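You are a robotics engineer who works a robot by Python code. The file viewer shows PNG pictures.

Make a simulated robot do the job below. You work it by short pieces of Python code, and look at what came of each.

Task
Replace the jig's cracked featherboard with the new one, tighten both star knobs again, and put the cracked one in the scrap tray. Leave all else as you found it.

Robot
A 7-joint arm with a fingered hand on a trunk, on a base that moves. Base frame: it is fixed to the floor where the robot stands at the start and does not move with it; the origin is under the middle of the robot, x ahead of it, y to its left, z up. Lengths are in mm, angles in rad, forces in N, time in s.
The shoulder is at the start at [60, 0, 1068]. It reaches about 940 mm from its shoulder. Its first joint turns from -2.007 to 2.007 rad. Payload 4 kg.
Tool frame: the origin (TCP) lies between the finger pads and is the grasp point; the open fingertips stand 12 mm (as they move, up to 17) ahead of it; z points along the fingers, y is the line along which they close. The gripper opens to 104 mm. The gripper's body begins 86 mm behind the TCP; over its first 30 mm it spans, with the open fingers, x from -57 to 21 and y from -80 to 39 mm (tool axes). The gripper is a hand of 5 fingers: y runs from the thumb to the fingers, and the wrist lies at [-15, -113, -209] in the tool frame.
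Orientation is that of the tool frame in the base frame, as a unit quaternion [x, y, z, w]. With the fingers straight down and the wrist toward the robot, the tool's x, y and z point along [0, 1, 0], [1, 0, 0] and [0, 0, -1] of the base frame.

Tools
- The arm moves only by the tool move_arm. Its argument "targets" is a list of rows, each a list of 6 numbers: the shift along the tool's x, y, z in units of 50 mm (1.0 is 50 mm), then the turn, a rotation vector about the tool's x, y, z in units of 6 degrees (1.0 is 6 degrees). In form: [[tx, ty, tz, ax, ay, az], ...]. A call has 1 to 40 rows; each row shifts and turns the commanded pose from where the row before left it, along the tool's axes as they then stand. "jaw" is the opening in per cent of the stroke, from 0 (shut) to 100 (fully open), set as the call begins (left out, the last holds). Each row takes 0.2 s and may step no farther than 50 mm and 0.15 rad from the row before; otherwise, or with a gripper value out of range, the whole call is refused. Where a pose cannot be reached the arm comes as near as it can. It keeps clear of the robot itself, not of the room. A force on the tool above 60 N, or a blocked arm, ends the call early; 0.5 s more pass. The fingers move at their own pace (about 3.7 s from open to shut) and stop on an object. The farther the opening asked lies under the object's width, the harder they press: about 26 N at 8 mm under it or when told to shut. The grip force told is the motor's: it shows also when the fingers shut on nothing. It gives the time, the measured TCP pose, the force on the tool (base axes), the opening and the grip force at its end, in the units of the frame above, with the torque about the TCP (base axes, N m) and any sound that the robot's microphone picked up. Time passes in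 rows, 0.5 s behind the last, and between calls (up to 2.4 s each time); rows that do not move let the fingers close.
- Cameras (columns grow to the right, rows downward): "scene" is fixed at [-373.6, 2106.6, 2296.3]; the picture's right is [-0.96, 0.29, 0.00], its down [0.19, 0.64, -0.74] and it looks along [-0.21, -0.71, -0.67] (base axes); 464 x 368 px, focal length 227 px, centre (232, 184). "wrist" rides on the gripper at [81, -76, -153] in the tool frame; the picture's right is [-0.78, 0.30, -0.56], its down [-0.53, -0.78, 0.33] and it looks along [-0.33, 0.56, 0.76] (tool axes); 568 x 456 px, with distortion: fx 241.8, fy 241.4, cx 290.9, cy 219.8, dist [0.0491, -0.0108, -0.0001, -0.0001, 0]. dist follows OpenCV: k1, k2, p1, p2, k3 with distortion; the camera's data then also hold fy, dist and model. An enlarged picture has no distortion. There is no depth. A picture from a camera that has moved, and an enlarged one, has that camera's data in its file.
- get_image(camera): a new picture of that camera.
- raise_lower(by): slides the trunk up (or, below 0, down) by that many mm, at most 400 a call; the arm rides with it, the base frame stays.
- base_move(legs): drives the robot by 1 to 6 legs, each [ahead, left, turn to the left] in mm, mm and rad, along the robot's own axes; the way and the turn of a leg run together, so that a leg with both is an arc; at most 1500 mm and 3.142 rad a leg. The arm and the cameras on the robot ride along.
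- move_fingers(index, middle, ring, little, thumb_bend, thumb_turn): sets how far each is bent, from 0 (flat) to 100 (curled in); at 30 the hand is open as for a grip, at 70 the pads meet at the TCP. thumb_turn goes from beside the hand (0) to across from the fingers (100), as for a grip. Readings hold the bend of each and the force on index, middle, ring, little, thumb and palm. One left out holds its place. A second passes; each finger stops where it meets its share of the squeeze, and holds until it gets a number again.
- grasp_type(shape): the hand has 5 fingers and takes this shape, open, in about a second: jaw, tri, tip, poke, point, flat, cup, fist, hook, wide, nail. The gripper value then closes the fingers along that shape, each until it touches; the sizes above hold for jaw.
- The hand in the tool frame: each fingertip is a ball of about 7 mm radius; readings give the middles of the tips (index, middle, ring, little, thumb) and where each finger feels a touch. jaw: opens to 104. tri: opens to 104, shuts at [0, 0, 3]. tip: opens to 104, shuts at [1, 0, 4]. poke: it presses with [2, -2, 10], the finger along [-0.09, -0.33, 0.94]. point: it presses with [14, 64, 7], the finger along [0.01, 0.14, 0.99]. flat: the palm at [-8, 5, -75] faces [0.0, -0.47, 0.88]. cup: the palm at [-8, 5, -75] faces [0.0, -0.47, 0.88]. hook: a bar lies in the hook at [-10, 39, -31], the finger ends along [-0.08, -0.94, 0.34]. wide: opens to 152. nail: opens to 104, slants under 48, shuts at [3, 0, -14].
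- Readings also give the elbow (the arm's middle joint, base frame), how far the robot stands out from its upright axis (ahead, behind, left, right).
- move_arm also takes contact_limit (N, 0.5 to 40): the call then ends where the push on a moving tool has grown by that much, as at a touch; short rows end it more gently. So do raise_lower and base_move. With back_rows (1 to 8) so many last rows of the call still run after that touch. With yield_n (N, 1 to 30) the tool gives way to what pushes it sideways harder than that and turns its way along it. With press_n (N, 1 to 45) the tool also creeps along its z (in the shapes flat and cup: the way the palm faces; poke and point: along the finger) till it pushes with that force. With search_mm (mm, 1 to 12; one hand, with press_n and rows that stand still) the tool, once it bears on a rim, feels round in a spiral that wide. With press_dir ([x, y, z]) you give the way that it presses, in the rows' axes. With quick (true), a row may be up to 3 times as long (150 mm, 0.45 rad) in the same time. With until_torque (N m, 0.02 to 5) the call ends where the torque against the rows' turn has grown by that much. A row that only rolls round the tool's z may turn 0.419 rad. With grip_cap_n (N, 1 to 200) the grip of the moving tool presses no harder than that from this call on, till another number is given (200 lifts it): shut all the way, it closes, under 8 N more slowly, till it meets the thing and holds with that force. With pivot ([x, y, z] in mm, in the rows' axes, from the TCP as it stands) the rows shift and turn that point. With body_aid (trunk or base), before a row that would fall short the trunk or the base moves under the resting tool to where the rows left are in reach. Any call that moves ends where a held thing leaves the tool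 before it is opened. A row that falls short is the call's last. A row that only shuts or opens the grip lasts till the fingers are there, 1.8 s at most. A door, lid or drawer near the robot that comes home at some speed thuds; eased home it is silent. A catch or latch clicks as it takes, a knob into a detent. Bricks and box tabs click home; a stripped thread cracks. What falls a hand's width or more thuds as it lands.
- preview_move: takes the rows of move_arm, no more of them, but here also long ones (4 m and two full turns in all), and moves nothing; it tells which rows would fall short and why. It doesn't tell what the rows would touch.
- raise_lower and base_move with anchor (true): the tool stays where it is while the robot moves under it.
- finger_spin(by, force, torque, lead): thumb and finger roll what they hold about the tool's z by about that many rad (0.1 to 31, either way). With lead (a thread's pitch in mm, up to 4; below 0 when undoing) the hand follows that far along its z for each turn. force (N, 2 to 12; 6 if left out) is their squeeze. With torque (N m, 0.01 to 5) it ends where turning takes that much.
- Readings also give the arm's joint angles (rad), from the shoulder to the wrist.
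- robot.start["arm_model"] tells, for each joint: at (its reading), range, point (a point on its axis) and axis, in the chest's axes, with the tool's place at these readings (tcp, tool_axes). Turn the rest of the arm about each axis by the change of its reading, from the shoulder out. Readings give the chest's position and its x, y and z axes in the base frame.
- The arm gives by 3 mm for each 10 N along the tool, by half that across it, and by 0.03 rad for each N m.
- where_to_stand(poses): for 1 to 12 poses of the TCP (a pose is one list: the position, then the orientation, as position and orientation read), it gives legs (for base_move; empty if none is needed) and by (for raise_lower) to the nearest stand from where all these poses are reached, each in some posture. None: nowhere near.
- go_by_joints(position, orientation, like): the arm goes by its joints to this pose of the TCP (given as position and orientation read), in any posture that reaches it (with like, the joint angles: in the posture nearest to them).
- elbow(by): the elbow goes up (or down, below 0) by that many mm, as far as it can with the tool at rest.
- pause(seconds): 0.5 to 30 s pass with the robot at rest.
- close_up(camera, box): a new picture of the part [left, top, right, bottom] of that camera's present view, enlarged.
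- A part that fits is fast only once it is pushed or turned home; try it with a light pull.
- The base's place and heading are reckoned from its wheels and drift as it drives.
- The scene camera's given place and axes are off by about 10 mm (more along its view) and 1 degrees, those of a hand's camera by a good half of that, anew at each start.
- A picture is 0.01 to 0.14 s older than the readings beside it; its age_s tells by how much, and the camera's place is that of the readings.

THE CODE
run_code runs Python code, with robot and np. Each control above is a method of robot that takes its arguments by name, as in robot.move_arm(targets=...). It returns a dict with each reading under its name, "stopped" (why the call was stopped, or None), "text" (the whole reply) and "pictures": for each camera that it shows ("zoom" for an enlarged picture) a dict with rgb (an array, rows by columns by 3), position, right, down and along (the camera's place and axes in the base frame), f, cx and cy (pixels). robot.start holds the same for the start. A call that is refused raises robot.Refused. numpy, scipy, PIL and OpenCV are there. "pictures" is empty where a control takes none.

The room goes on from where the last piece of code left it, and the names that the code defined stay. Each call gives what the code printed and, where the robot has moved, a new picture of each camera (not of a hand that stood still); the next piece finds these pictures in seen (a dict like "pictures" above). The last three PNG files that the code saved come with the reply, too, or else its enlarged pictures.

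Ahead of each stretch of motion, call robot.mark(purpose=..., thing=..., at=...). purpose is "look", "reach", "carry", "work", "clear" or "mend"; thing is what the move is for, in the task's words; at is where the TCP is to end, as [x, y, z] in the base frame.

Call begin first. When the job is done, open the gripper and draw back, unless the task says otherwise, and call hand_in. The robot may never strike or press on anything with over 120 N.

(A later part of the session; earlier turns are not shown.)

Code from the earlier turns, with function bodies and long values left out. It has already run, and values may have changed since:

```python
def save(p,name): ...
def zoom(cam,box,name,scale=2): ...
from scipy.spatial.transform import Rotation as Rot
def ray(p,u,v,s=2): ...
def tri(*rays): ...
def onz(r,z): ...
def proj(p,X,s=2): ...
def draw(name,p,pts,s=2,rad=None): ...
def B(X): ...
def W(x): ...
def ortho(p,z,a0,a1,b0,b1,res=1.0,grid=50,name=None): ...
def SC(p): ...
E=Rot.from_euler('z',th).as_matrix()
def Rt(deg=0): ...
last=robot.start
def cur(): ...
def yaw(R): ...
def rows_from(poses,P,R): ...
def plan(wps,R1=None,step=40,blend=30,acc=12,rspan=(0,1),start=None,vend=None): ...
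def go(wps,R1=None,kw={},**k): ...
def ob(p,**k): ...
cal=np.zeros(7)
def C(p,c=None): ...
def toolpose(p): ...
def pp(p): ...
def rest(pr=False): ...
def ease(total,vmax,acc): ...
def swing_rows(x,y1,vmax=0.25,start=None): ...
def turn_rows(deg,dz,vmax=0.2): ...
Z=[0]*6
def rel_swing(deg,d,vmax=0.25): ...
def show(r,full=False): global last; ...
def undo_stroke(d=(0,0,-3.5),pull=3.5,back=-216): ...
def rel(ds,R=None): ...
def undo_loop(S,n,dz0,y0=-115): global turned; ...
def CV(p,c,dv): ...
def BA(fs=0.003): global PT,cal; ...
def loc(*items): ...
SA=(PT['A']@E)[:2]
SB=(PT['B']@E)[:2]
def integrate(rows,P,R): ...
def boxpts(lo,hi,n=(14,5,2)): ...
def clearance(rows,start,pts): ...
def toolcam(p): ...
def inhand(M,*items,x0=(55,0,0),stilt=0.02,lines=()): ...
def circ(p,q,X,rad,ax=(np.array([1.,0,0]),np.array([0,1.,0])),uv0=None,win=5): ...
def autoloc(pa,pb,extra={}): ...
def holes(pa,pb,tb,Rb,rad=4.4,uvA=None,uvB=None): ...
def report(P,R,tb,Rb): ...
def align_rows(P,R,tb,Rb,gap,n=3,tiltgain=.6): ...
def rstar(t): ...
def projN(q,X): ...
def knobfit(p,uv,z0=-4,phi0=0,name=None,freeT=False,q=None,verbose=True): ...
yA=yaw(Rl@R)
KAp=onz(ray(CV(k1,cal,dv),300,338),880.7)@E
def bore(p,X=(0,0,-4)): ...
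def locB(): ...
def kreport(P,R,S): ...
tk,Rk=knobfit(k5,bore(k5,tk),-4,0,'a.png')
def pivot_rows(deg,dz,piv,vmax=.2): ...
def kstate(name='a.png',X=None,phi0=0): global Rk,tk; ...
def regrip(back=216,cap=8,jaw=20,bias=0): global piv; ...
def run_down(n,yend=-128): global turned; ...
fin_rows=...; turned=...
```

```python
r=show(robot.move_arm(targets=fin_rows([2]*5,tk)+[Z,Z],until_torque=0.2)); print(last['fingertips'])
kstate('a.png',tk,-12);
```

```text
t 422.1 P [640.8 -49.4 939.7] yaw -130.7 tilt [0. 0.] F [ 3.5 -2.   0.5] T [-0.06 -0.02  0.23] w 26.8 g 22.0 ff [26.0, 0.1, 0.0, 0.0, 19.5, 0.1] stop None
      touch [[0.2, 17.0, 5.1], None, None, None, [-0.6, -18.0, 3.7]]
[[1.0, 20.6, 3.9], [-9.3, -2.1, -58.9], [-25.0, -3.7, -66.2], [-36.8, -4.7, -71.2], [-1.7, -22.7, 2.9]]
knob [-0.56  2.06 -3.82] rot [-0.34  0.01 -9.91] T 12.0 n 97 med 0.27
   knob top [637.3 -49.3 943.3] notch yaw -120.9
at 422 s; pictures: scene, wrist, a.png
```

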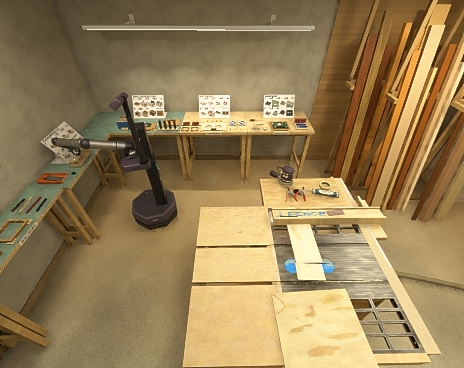

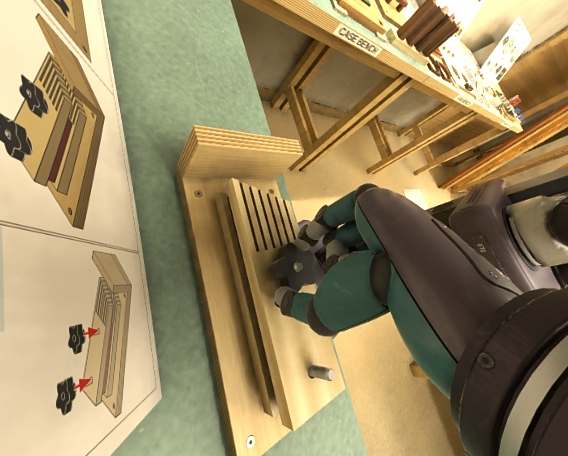

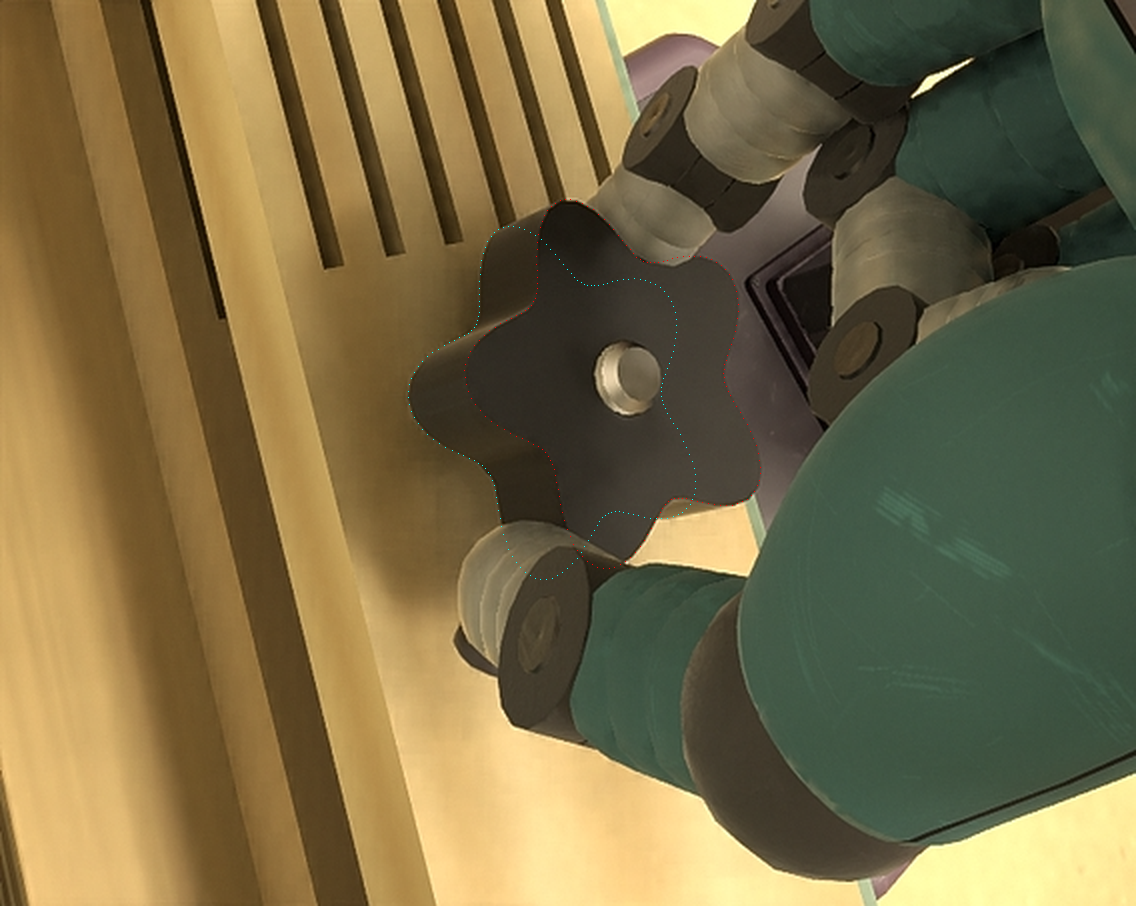

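```python
turned=1505
if regrip(back=72,cap=26,jaw=5,bias=6):
    n0=yaw(cur()[1]@Rk)
    r=show(robot.move_arm(targets=fin_rows([3]*26,piv),until_torque=0.4)); print(last['fingertips'])
    kstate('a.png',piv,-10); turned+=n0-yaw(cur()[1]@Rk); print('   turned',round(turned))
    zoom('wrist',[280,252,315,284],'b.png')
```

```text
t 426.1 P [637.4 -50.3 939.8] yaw -43.2 tilt [-0.004 -0.   ] F [ 0.2 -0.  -0.9] T [-0.03  0.   -0.01] w 53.0 g 0.1 ff [0.0, 0.0, 0.1, 0.0, 0.0, 0.1] stop None
knob [ 0.85  1.26 -3.11] rot [-0.25 -0.04  5.53] T 12.0 n 159 med 0.27
   knob top [637.6 -50.  943.1] notch yaw -48.9
t 427.6 P [636.7 -52.  939.6] yaw -43.4 tilt [-0.005  0.001] F [-0.7 -0.7  0.2] T [-0.    0.01 -0.03] w 28.6 g 18.4 ff [11.7, 0.0, 0.0, 0.1, 11.0, 0.0] stop None
      touch [[0.9, 15.8, 4.1], None, None, None, [0.5, -18.5, 2.8]]
t 431.9 P [637.  -49.3 939.7] yaw -69.4 tilt [-0.004 -0.001] F [-3.6 -1.2  2.5] T [0.01 0.02 0.37] w 25.6 g 25.9 ff [27.9, 0.1, 0.0, 0.0, 26.6, 0.0] stop stopped in row 10: the torque grew by the amount asked; the commanded pose is now the measured one
      touch [[0.8, 16.1, 3.5], None, None, None, [2.2, -19.7, 3.8]]
      stopped in row 10 the torque grew by the amount asked; the commanded pose is now the measured one
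[[2.2, 18.9, 3.7], [-7.7, -1.7, -58.6], [-25.5, -3.6, -66.2], [-36.6, -5.4, -69.9], [-1.5, -23.5, 3.0]]
knob [ 2.66  1.06 -3.78] rot [-0.13  0.14 -2.14] T 12.0 n 125 med 0.26
   knob top [638.5 -49.9 941.5] notch yaw -67.3
   turned 1523
at 432 s; pictures: scene, wrist, x.png, a.png, b.png
```

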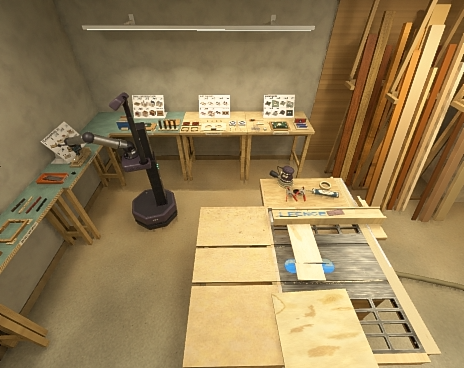

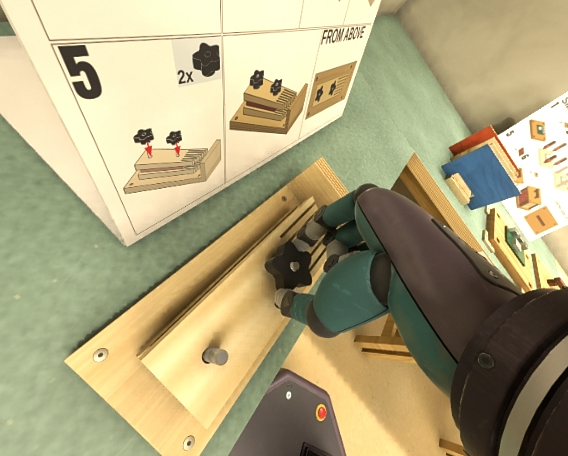

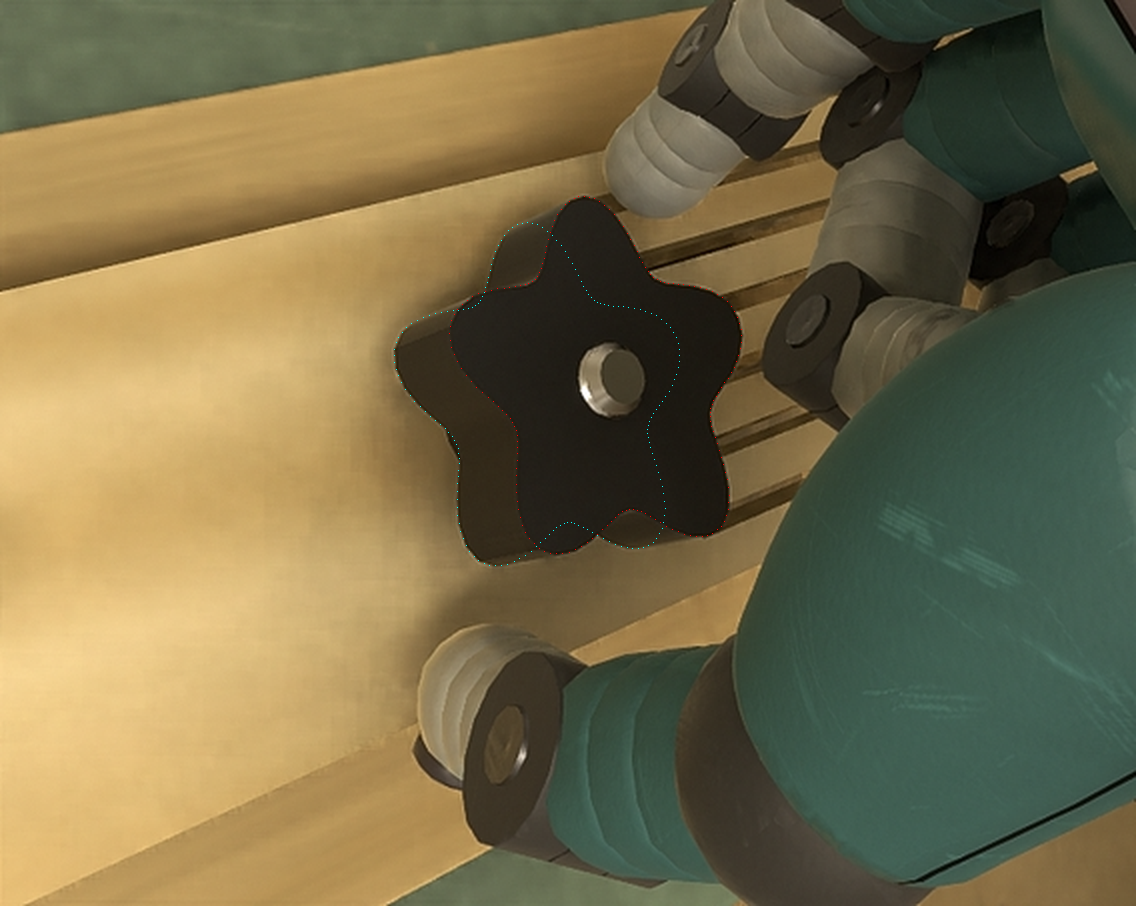

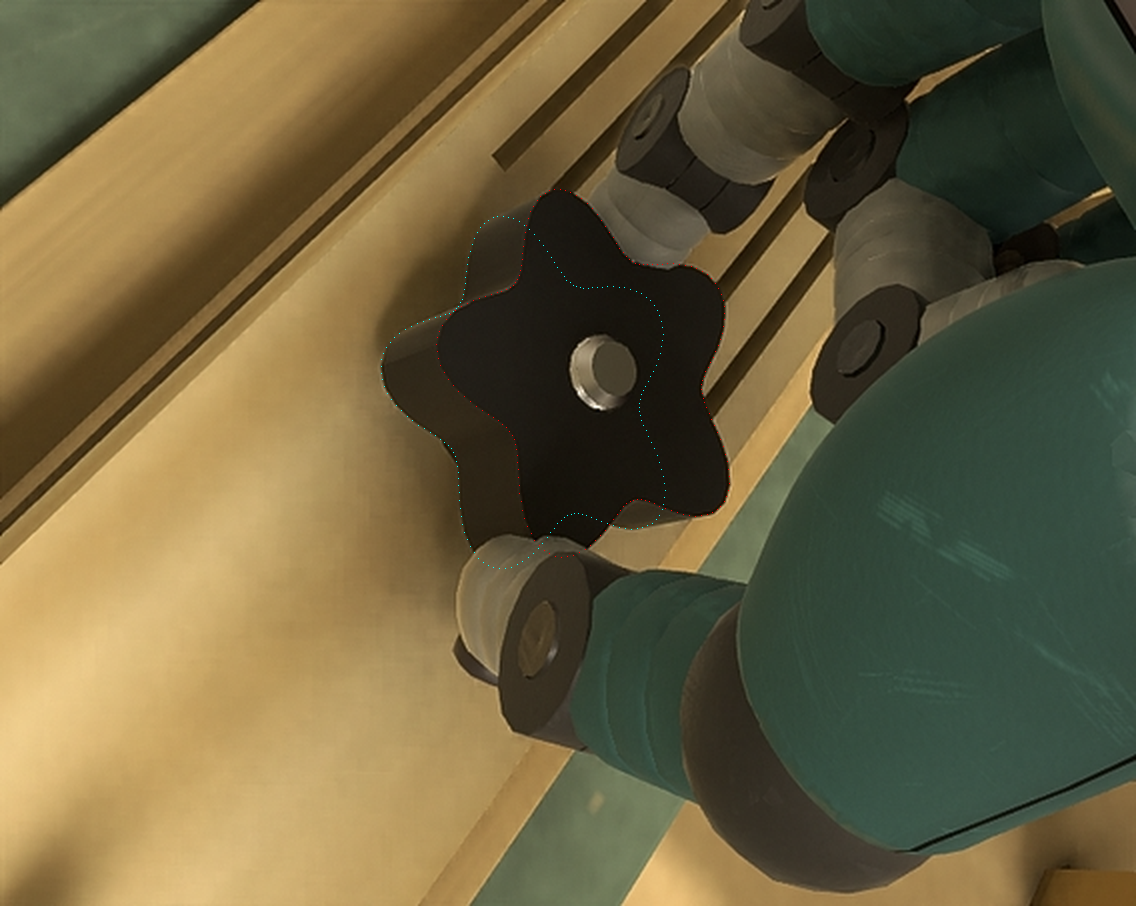

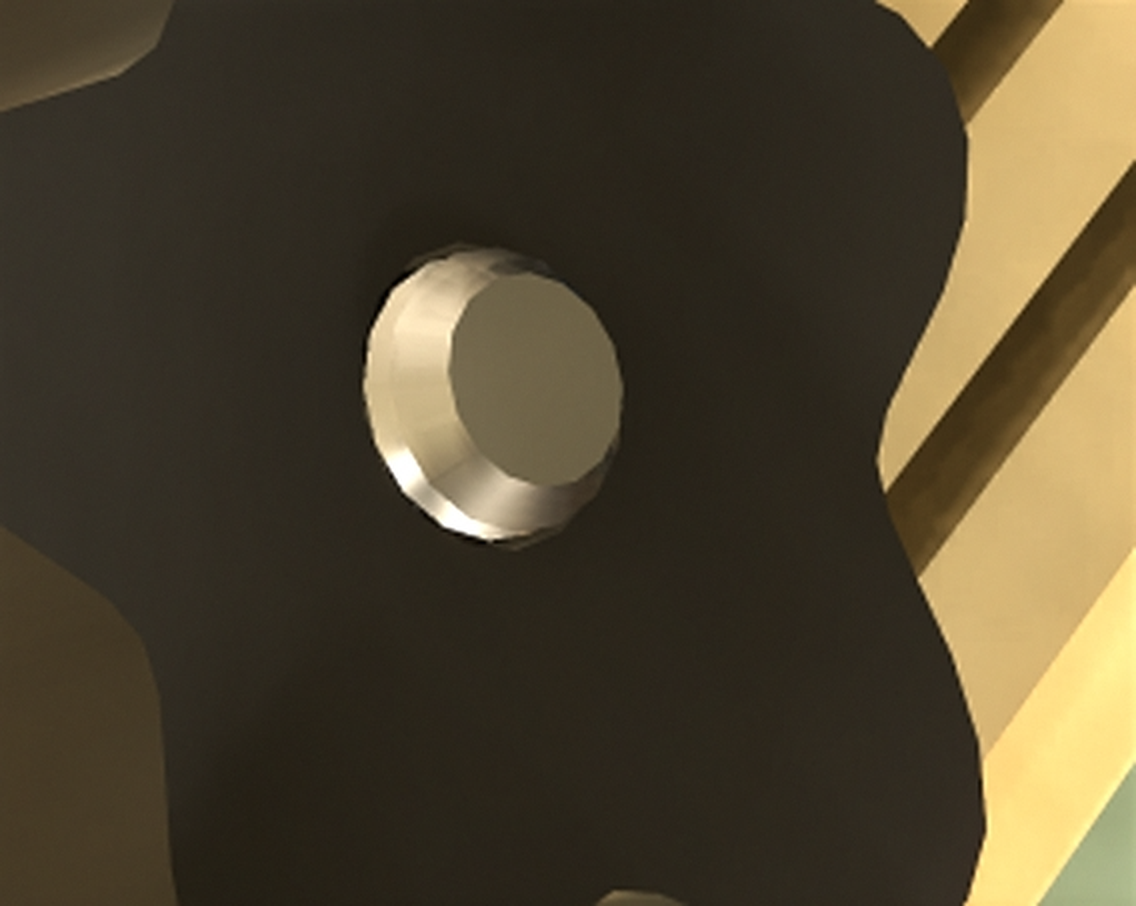

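```python
robot.mark(purpose='clear',thing='star knob',at=W([*SB,975]).tolist())
show(robot.move_arm(targets=[Z],jaw=50))
p=kstate('/tmp/x.png',tk,-2); Rr=toolpose(p)[1]; st_=(W([*SB,943])-Rr@tk,Rr); p0=B(st_[0])
robot.mark(purpose='reach',thing='star knob',at=W([KAp[0],KAp[1],877]).tolist())
tgt=(W(KAp)-Rt(yA)@np.array([0,2.2,-3.7]))@E; print(tgt)
go([[p0[0],p0[1],985],[tgt[0],tgt[1],990],[tgt[0],tgt[1],900]],Rt(yA),start=st_,step=34,acc=10,blend=[30,65],vend=7,rspan=(.1,.85))
p=kstate('a.png',(0,2,19.3))
```

```text
t 434.4 P [636.8 -49.5 939.9] yaw -68.6 tilt [-0.007 -0.004] F [-0.3  0.1 -0. ] T [-0.05 -0.02  0.  ] w 52.5 g 0.2 ff [0.0, 0.0, 0.0, 0.1, 0.0, 0.0] stop None
knob [ 2.99  0.91 -3.88] rot [-0.12  0.44  4.69] T 12.0 n 125 med 0.28
   knob top [639.4 -49.7 942.1] notch yaw -73.4
[595.83967348 186.71078231 877.        ]
t 438.1 P [603.8 187.7 900.2] yaw 2.1 tilt [-0.002  0.007] F [-0.1  0.6 -0.7] T [ 0.03 -0.02 -0.01] w 52.5 g 0.0 ff [0.1, 0.0, 0.0, 0.1, 0.0, 0.1] stop None
knob [ 0.58 -4.97 17.89] rot [-0.04 -0.71 -1.24] T 12.0 n 87 med 0.43
   knob top [597.2 189.  881.6] notch yaw 3.4
at 438 s; pictures: scene, wrist, x.png, a.png
```

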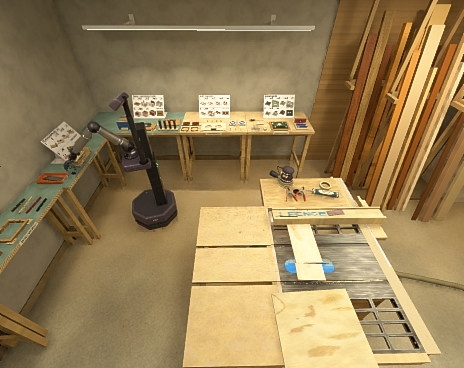

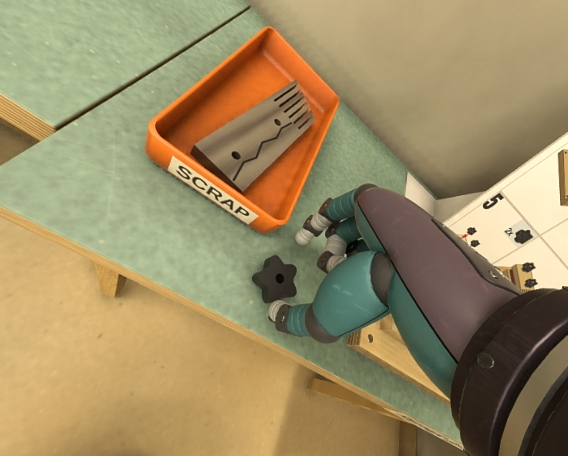

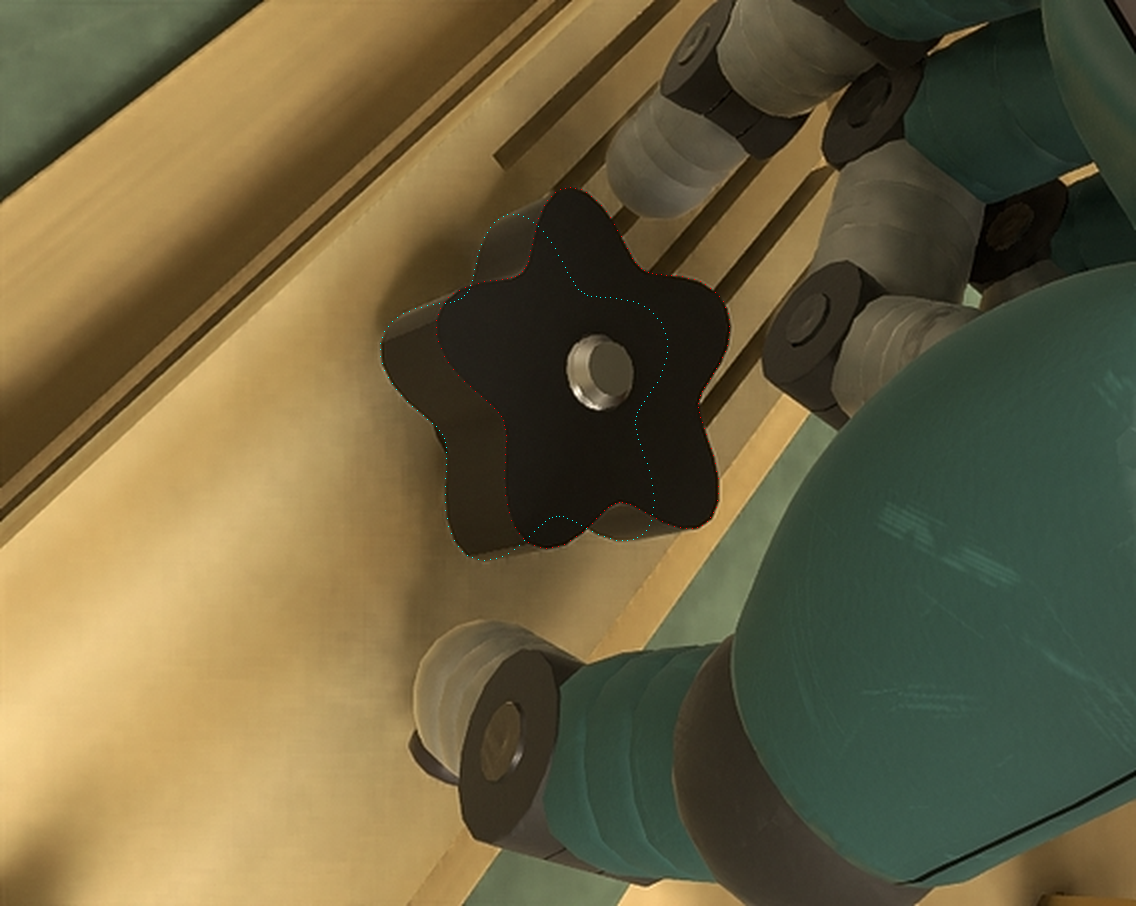

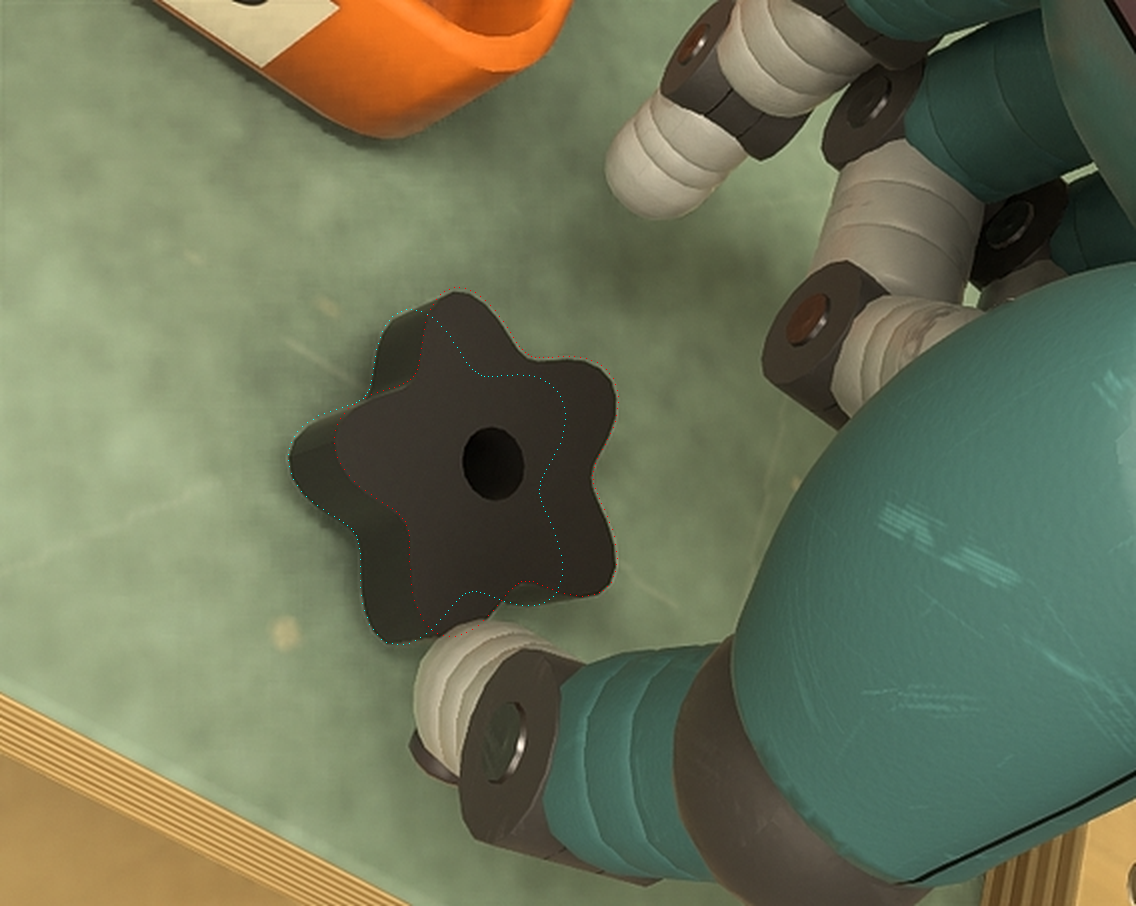

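```python
p=zoom('wrist',[245,215,335,340],'/tmp/x.png'); tk,Rk=knobfit(p,(493,463),19,-1)
Pr,Rr=toolpose(p); K=(Pr+Rr@tk)@E; yk=yaw(Rr@Rk); tgt=(W(K)-Rt(yk)@np.array([0,2.0,-3.7]))@E; print(K,tgt,yk,B(Pr))
go([[tgt[0],tgt[1],B(Pr)[2]-6],tgt],Rt(yk),start=(Pr,Rr),step=6,acc=4,vend=2.5,blend=4,rspan=(0,.4))
p=kstate('a.png',(0,2,-3.7))
```

```text
knob [-0.29 -4.56 19.69] rot [-0.1  -0.54 -1.51] T 12.0 n 164 med 0.28
[597.61000274 188.16394167 879.75572873] [595.61401182 188.03737052 876.05572873] 3.6284211312987664 [602.1 188.5 899.5]
t 439.7 P [595.1 187.3 876.2] yaw 3.6 tilt [-0.001 -0.002] F [-0.5 -0.   0.3] T [-0.02  0.01 -0.01] w 52.5 g 0.1 ff [0.1, 0.1, 0.1, 0.0, 0.0, 0.1] stop None
knob [-0.23  1.92 -4.26] rot [-0.08  0.08 -0.01] T 12.0 n 134 med 0.27
   knob top [597.  187.7 879.9] notch yaw 3.5
at 440 s; pictures: scene, wrist, x.png, a.png
```

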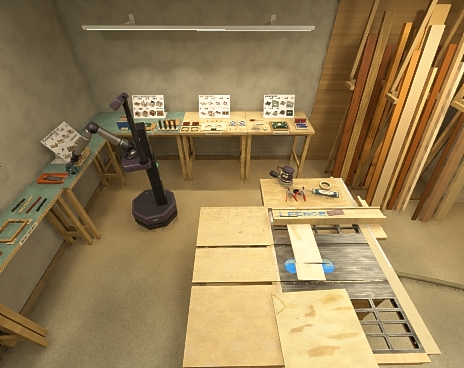

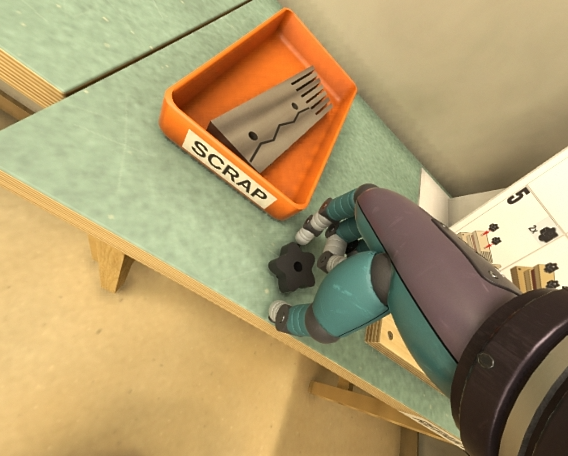

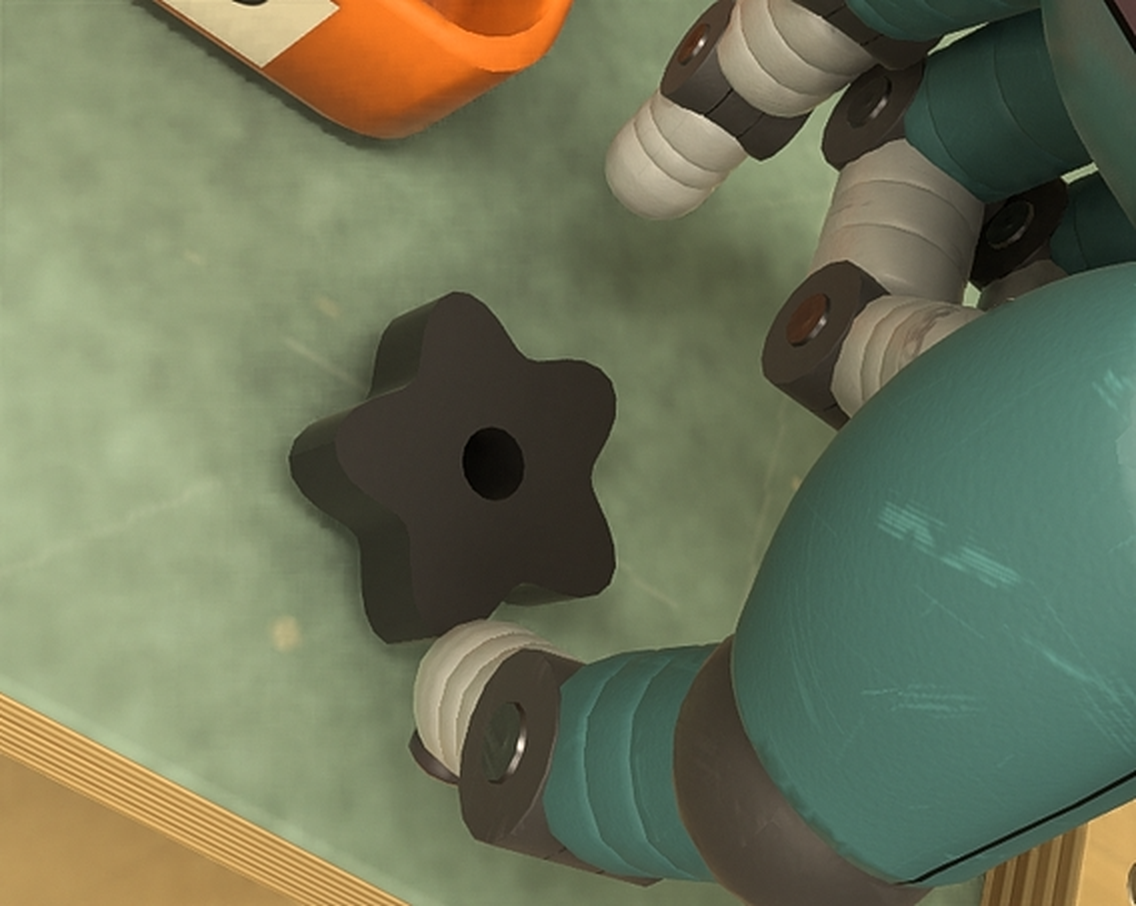

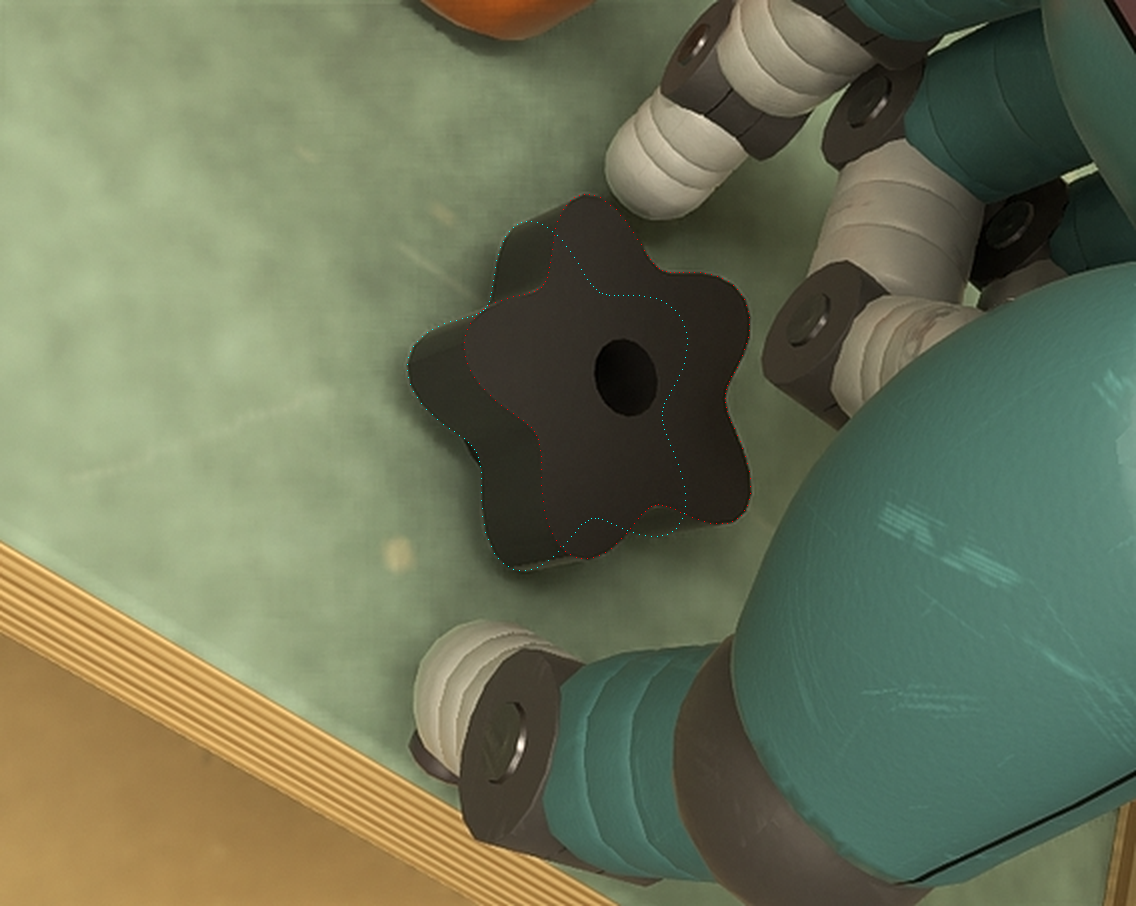

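```python
tk0=tk.copy()
show(robot.move_arm(targets=[Z],jaw=20,grip_cap_n=8))
p=kstate('/tmp/x.png',(0,3.3,-4.3))
robot.mark(purpose='carry',thing='star knob',at=W([*SA,945]).tolist())
if last['width']>27 and abs(Rot.from_matrix(Rk).as_rotvec()).max()<.15:
    Rr=toolpose(p)[1]; st_=(W(KAp)-Rr@tk0,Rr); p0=B(st_[0])
    tgt=(W([*(SA+[-.7,.3]),945.2+6.5])-Rt(98)@(tk+Rk@[0,0,20]))@E
    go([[p0[0],p0[1],985],[tgt[0],tgt[1],988],tgt],Rt(98),start=st_,step=25,acc=8,blend=[60,18],rspan=(.2,.92),vend=6)
p=kstate('a.png')
def locA():
    pa=zoom('wrist',[215,205,290,270],'b.png'); pb=zoom('wrist',[190,325,320,420],'c.png'); ka={}
    c,r,e=circ(pa,C(pa),PT['sFL'],3.95,win=7); ka['sFL']=c; print(c,r,e)
    P,R,dv=loc((pa,ka)); print({n:proj(CV(pb,cal,dv),PT[n]).round(1) for n in('B','shc')}); return P,R,dv,pa,ka,pb
Pl,Rl,dv,pa,ka,pb=locA(); e=kreport(Pl,Rl,SA); print('stud foot',proj(CV(p,cal,dv),W([*SA,923.2])))
```

```text
t 441.2 P [595.1 187.3 876.1] yaw 3.6 tilt [-0.001 -0.002] F [ 0.1 -0.1  0.1] T [ 0.01 -0.01  0.02] w 31.9 g 8.5 ff [6.5, 0.0, 0.0, 0.0, 6.6, 0.0] stop None
      touch [[0.0, 16.7, 4.1], None, None, None, [-0.1, -18.5, 2.9]]
knob [-0.23  2.29 -4.93] rot [ 0.41  0.14 -0.73] T 12.0 n 134 med 0.27
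   knob top [597.3 187.7 880.5] notch yaw 4.3
t 446.1 P [639.3  29.2 967.5] yaw 98.1 tilt [0.006 0.001] F [ 0.6 -0.2 -0.6] T [0.04 0.02 0.03] w 31.4 g 8.6 ff [6.6, 0.0, 0.1, 0.0, 6.6, 0.0] stop None
      touch [[-0.5, 17.1, 4.1], None, None, None, [-0.7, -18.9, 3.0]]
knob [-0.28  2.32 -4.91] rot [ 0.55  0.21 -0.49] T 12.0 n 152 med 0.27
   knob top [637.7  28.9 972.2] notch yaw 98.4
[341.62194337 392.36974416] 4.000523964781109 0.42909275334806296
loc P [638.13  27.25 967.72] yaw 97.89 tilt [0.0051 0.0012] res [ 0.6  0.7  0.5  0.2 -0.1 -0.1  0.1 -0.1]
{'B': array([366.8, 421.2]), 'shc': array([958.5, 292. ])}
bore-stud [-0.74 -0.96  7.43] top [638.06  29.58 972.63] knob tilt [ 0.003 -0.009] notch yaw 98.4
stud foot [415.28663822 441.60491725]
at 446 s; pictures: scene, wrist, a.png, b.png, c.png
```

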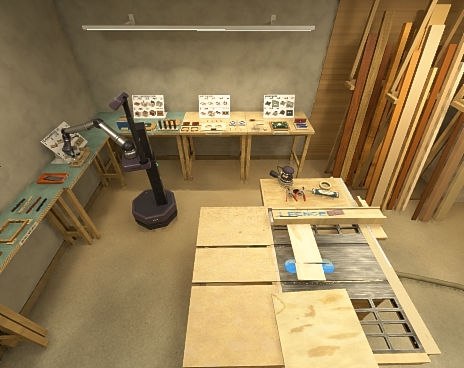

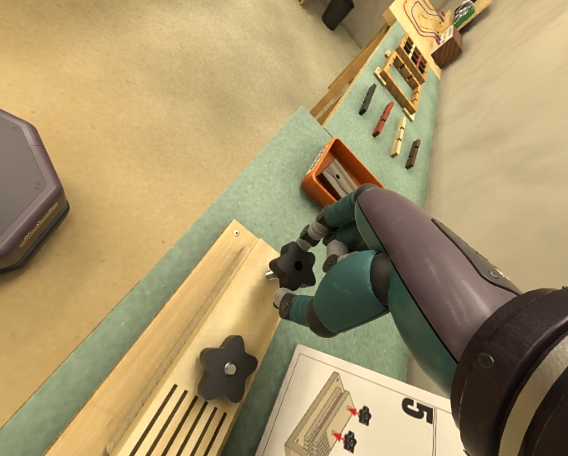

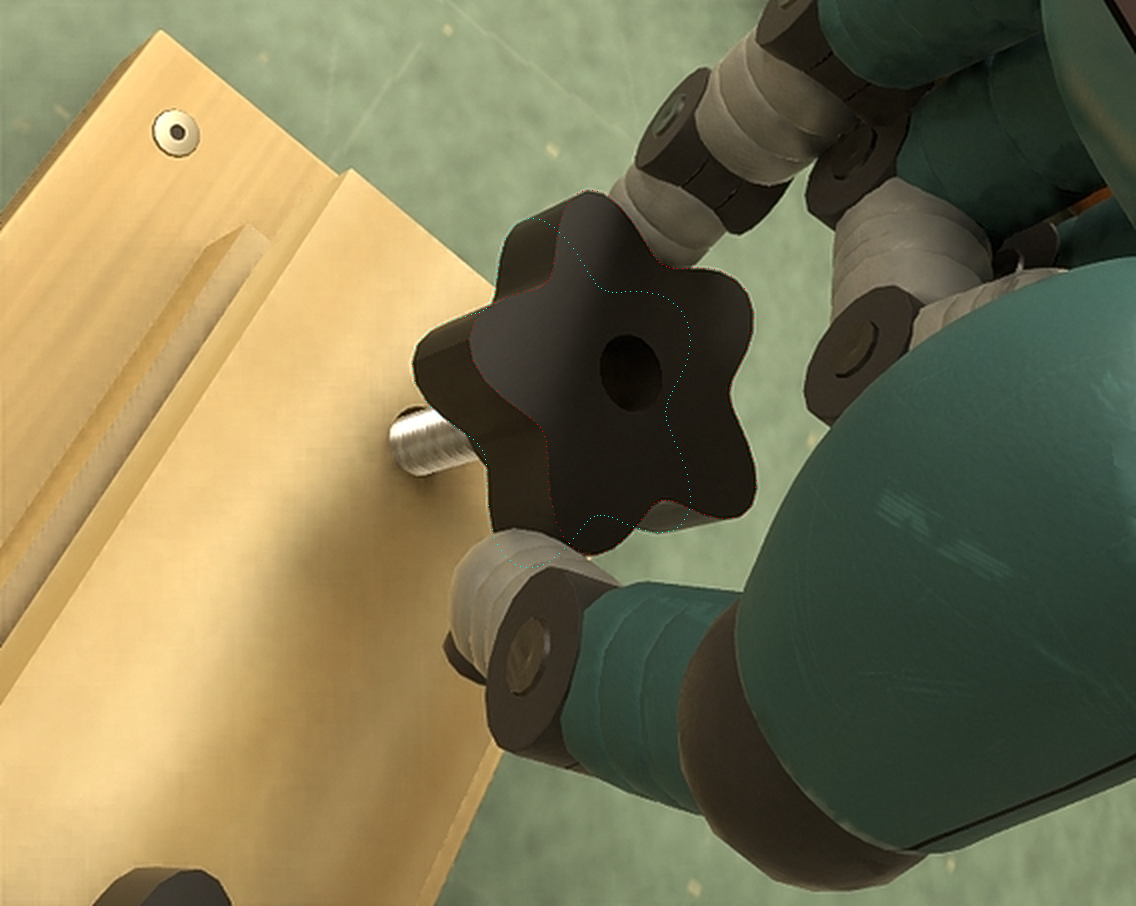

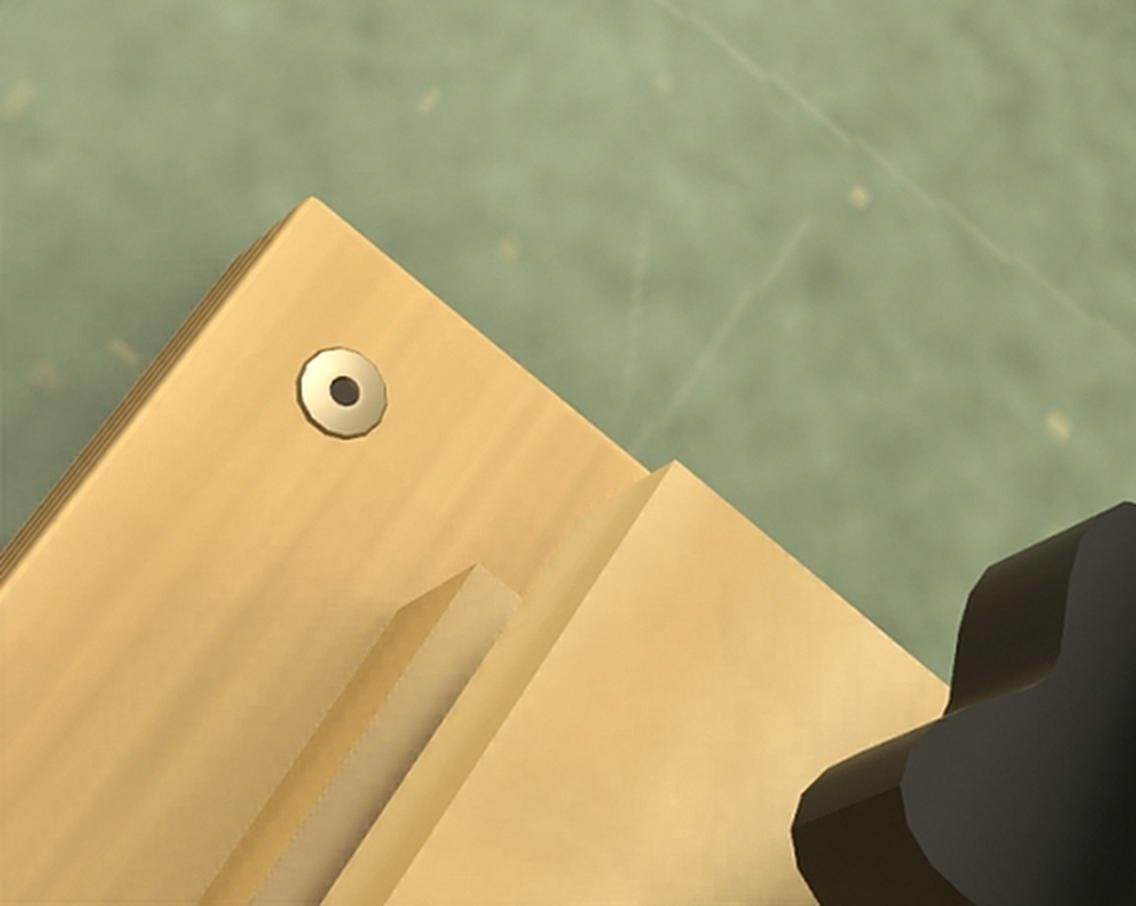

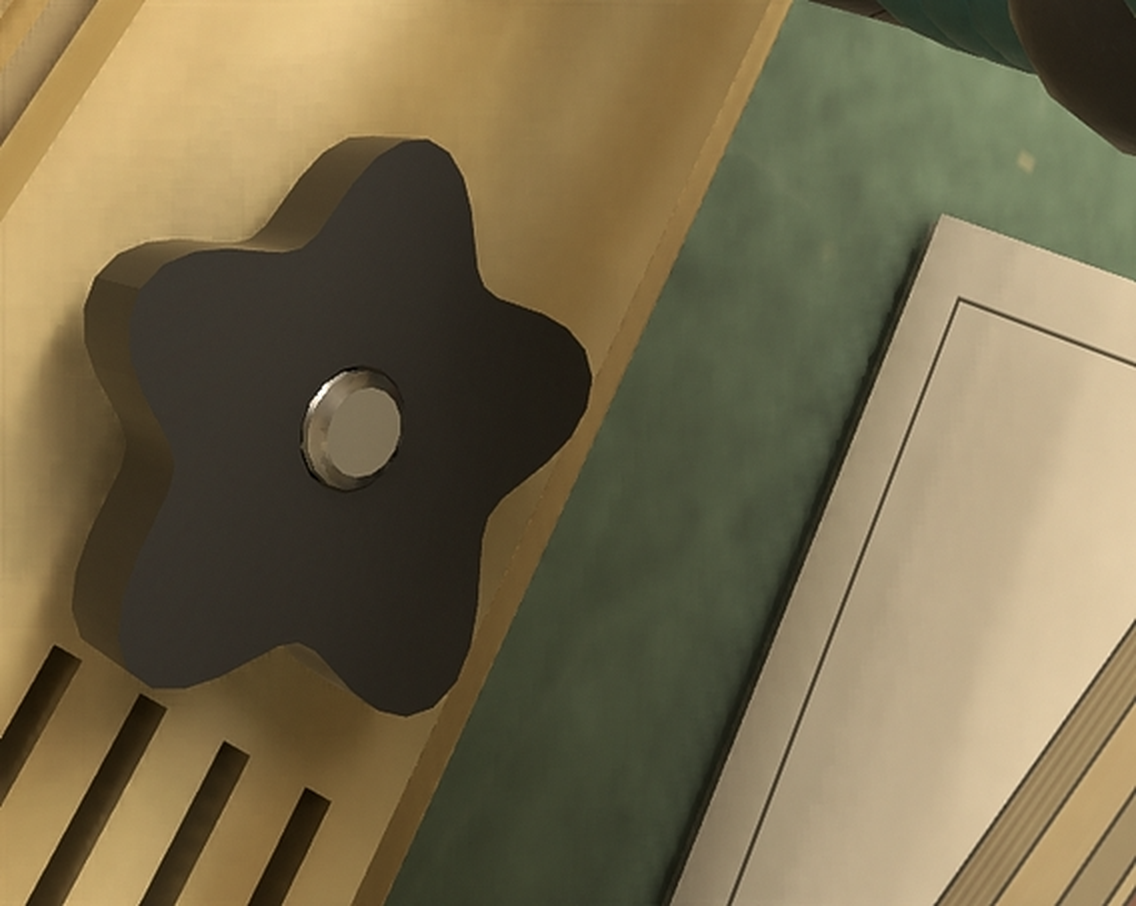

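```python
import inspect
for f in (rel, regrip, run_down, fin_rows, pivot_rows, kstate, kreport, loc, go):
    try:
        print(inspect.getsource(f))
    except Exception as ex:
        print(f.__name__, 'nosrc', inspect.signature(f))
Pl,Rl,dv=loc((pa,ka),(pb,dict(B=(364,432),shc=(959,298)))); e=kreport(Pl,Rl,SA)
print(e, tk)
print(B(cur()[0]), yaw(cur()[1]))
```

```text
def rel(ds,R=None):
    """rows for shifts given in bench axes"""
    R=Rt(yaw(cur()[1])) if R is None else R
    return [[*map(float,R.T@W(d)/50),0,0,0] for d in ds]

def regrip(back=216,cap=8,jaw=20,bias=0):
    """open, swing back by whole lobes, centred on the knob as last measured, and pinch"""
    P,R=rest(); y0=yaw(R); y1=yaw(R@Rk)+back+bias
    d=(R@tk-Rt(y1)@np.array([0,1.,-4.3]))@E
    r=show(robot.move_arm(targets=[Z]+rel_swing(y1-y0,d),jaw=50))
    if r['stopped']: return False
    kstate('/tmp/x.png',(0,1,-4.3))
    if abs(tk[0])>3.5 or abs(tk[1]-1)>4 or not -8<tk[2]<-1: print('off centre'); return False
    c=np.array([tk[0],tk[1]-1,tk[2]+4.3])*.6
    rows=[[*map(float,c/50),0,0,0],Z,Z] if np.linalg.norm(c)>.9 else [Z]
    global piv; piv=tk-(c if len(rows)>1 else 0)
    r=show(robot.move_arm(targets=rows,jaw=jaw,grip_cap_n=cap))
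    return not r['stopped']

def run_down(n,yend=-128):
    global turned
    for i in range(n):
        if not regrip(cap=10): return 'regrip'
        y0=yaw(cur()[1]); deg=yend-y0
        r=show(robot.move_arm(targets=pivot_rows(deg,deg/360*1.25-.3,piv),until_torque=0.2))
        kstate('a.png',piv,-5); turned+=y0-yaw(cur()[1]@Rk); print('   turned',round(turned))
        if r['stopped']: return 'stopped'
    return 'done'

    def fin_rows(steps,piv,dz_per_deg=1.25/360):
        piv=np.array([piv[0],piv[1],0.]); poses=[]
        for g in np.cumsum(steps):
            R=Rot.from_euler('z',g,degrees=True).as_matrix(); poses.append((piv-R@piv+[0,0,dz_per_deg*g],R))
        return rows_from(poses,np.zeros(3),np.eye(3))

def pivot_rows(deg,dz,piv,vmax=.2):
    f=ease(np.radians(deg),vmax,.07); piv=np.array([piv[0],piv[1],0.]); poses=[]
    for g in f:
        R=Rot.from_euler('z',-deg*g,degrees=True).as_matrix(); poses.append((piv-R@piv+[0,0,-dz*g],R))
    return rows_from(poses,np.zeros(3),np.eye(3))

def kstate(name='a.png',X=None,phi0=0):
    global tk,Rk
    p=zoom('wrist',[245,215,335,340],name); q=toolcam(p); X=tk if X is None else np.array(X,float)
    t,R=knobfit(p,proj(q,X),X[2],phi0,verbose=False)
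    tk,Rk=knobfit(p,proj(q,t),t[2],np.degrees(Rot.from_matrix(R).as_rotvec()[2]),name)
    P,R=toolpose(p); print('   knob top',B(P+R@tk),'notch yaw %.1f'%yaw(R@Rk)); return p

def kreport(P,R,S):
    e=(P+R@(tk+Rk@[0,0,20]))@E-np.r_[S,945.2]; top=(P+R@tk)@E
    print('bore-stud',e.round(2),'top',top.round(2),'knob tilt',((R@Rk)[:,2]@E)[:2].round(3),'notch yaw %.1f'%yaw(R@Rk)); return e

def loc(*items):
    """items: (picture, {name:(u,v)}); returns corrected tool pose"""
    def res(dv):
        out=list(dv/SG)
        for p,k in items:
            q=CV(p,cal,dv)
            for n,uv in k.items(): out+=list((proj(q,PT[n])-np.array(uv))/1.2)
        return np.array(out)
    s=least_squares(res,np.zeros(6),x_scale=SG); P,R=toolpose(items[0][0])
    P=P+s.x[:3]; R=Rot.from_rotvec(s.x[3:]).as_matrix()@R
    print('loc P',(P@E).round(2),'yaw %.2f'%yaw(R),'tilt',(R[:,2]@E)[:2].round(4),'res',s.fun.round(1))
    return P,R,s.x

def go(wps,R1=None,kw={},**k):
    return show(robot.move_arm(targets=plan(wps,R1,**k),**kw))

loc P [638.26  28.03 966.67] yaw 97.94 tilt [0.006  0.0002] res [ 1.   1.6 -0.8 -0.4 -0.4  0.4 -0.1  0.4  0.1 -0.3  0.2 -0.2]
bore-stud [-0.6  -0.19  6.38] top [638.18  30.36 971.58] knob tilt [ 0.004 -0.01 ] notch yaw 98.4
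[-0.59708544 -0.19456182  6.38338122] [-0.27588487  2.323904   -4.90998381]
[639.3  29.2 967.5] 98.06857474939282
at 446 s; pictures: none, as the robot has not moved
```

```python
robot.mark(purpose='carry',thing='star knob',at=W([638.9,28.4,943.5]).tolist())
ds=[(0.7,0.4,-1.5),(0,0,-1.5),(0,0,-1.2),(0,0,-1.2),(0,0,-1.2),(0,0,-1.2),(0,0,-1.5),(0,0,-2),(0,0,-3),(0,0,-3),(0,0,-2)]+[(0,0,-1.2)]*6
print(sum(d[2] for d in ds))
r=show(robot.move_arm(targets=rel(ds,Rl),contact_limit=2.5))
kstate()
```

```text
-26.5
t 448.4 P [640.2  30.2 960. ] yaw 98.1 tilt [0.006 0.001] F [-0.7 -0.2  1. ] T [0.01 0.   0.01] w 31.4 g 7.9 ff [6.9, 0.0, 0.0, 0.0, 6.7, 0.0] stop stopped in row 9: the force on the tool changed by as much as was asked; the commanded pose now lies on the row's line, as far along as the tool got
      touch [[0.3, 17.2, 4.0], None, None, None, [0.6, -19.6, 2.9]]
      stopped in row 9 the force on the tool changed by as much as was asked; the commanded pose now lies on the row's line, as far along as the tool got
knob [-0.57  2.35 -5.2 ] rot [ 0.58  2.21 -0.35] T 12.0 n 154 med 0.28
   knob top [638.6  31.6 965.1] notch yaw 98.3
at 448 s; pictures: scene, wrist, a.png
```

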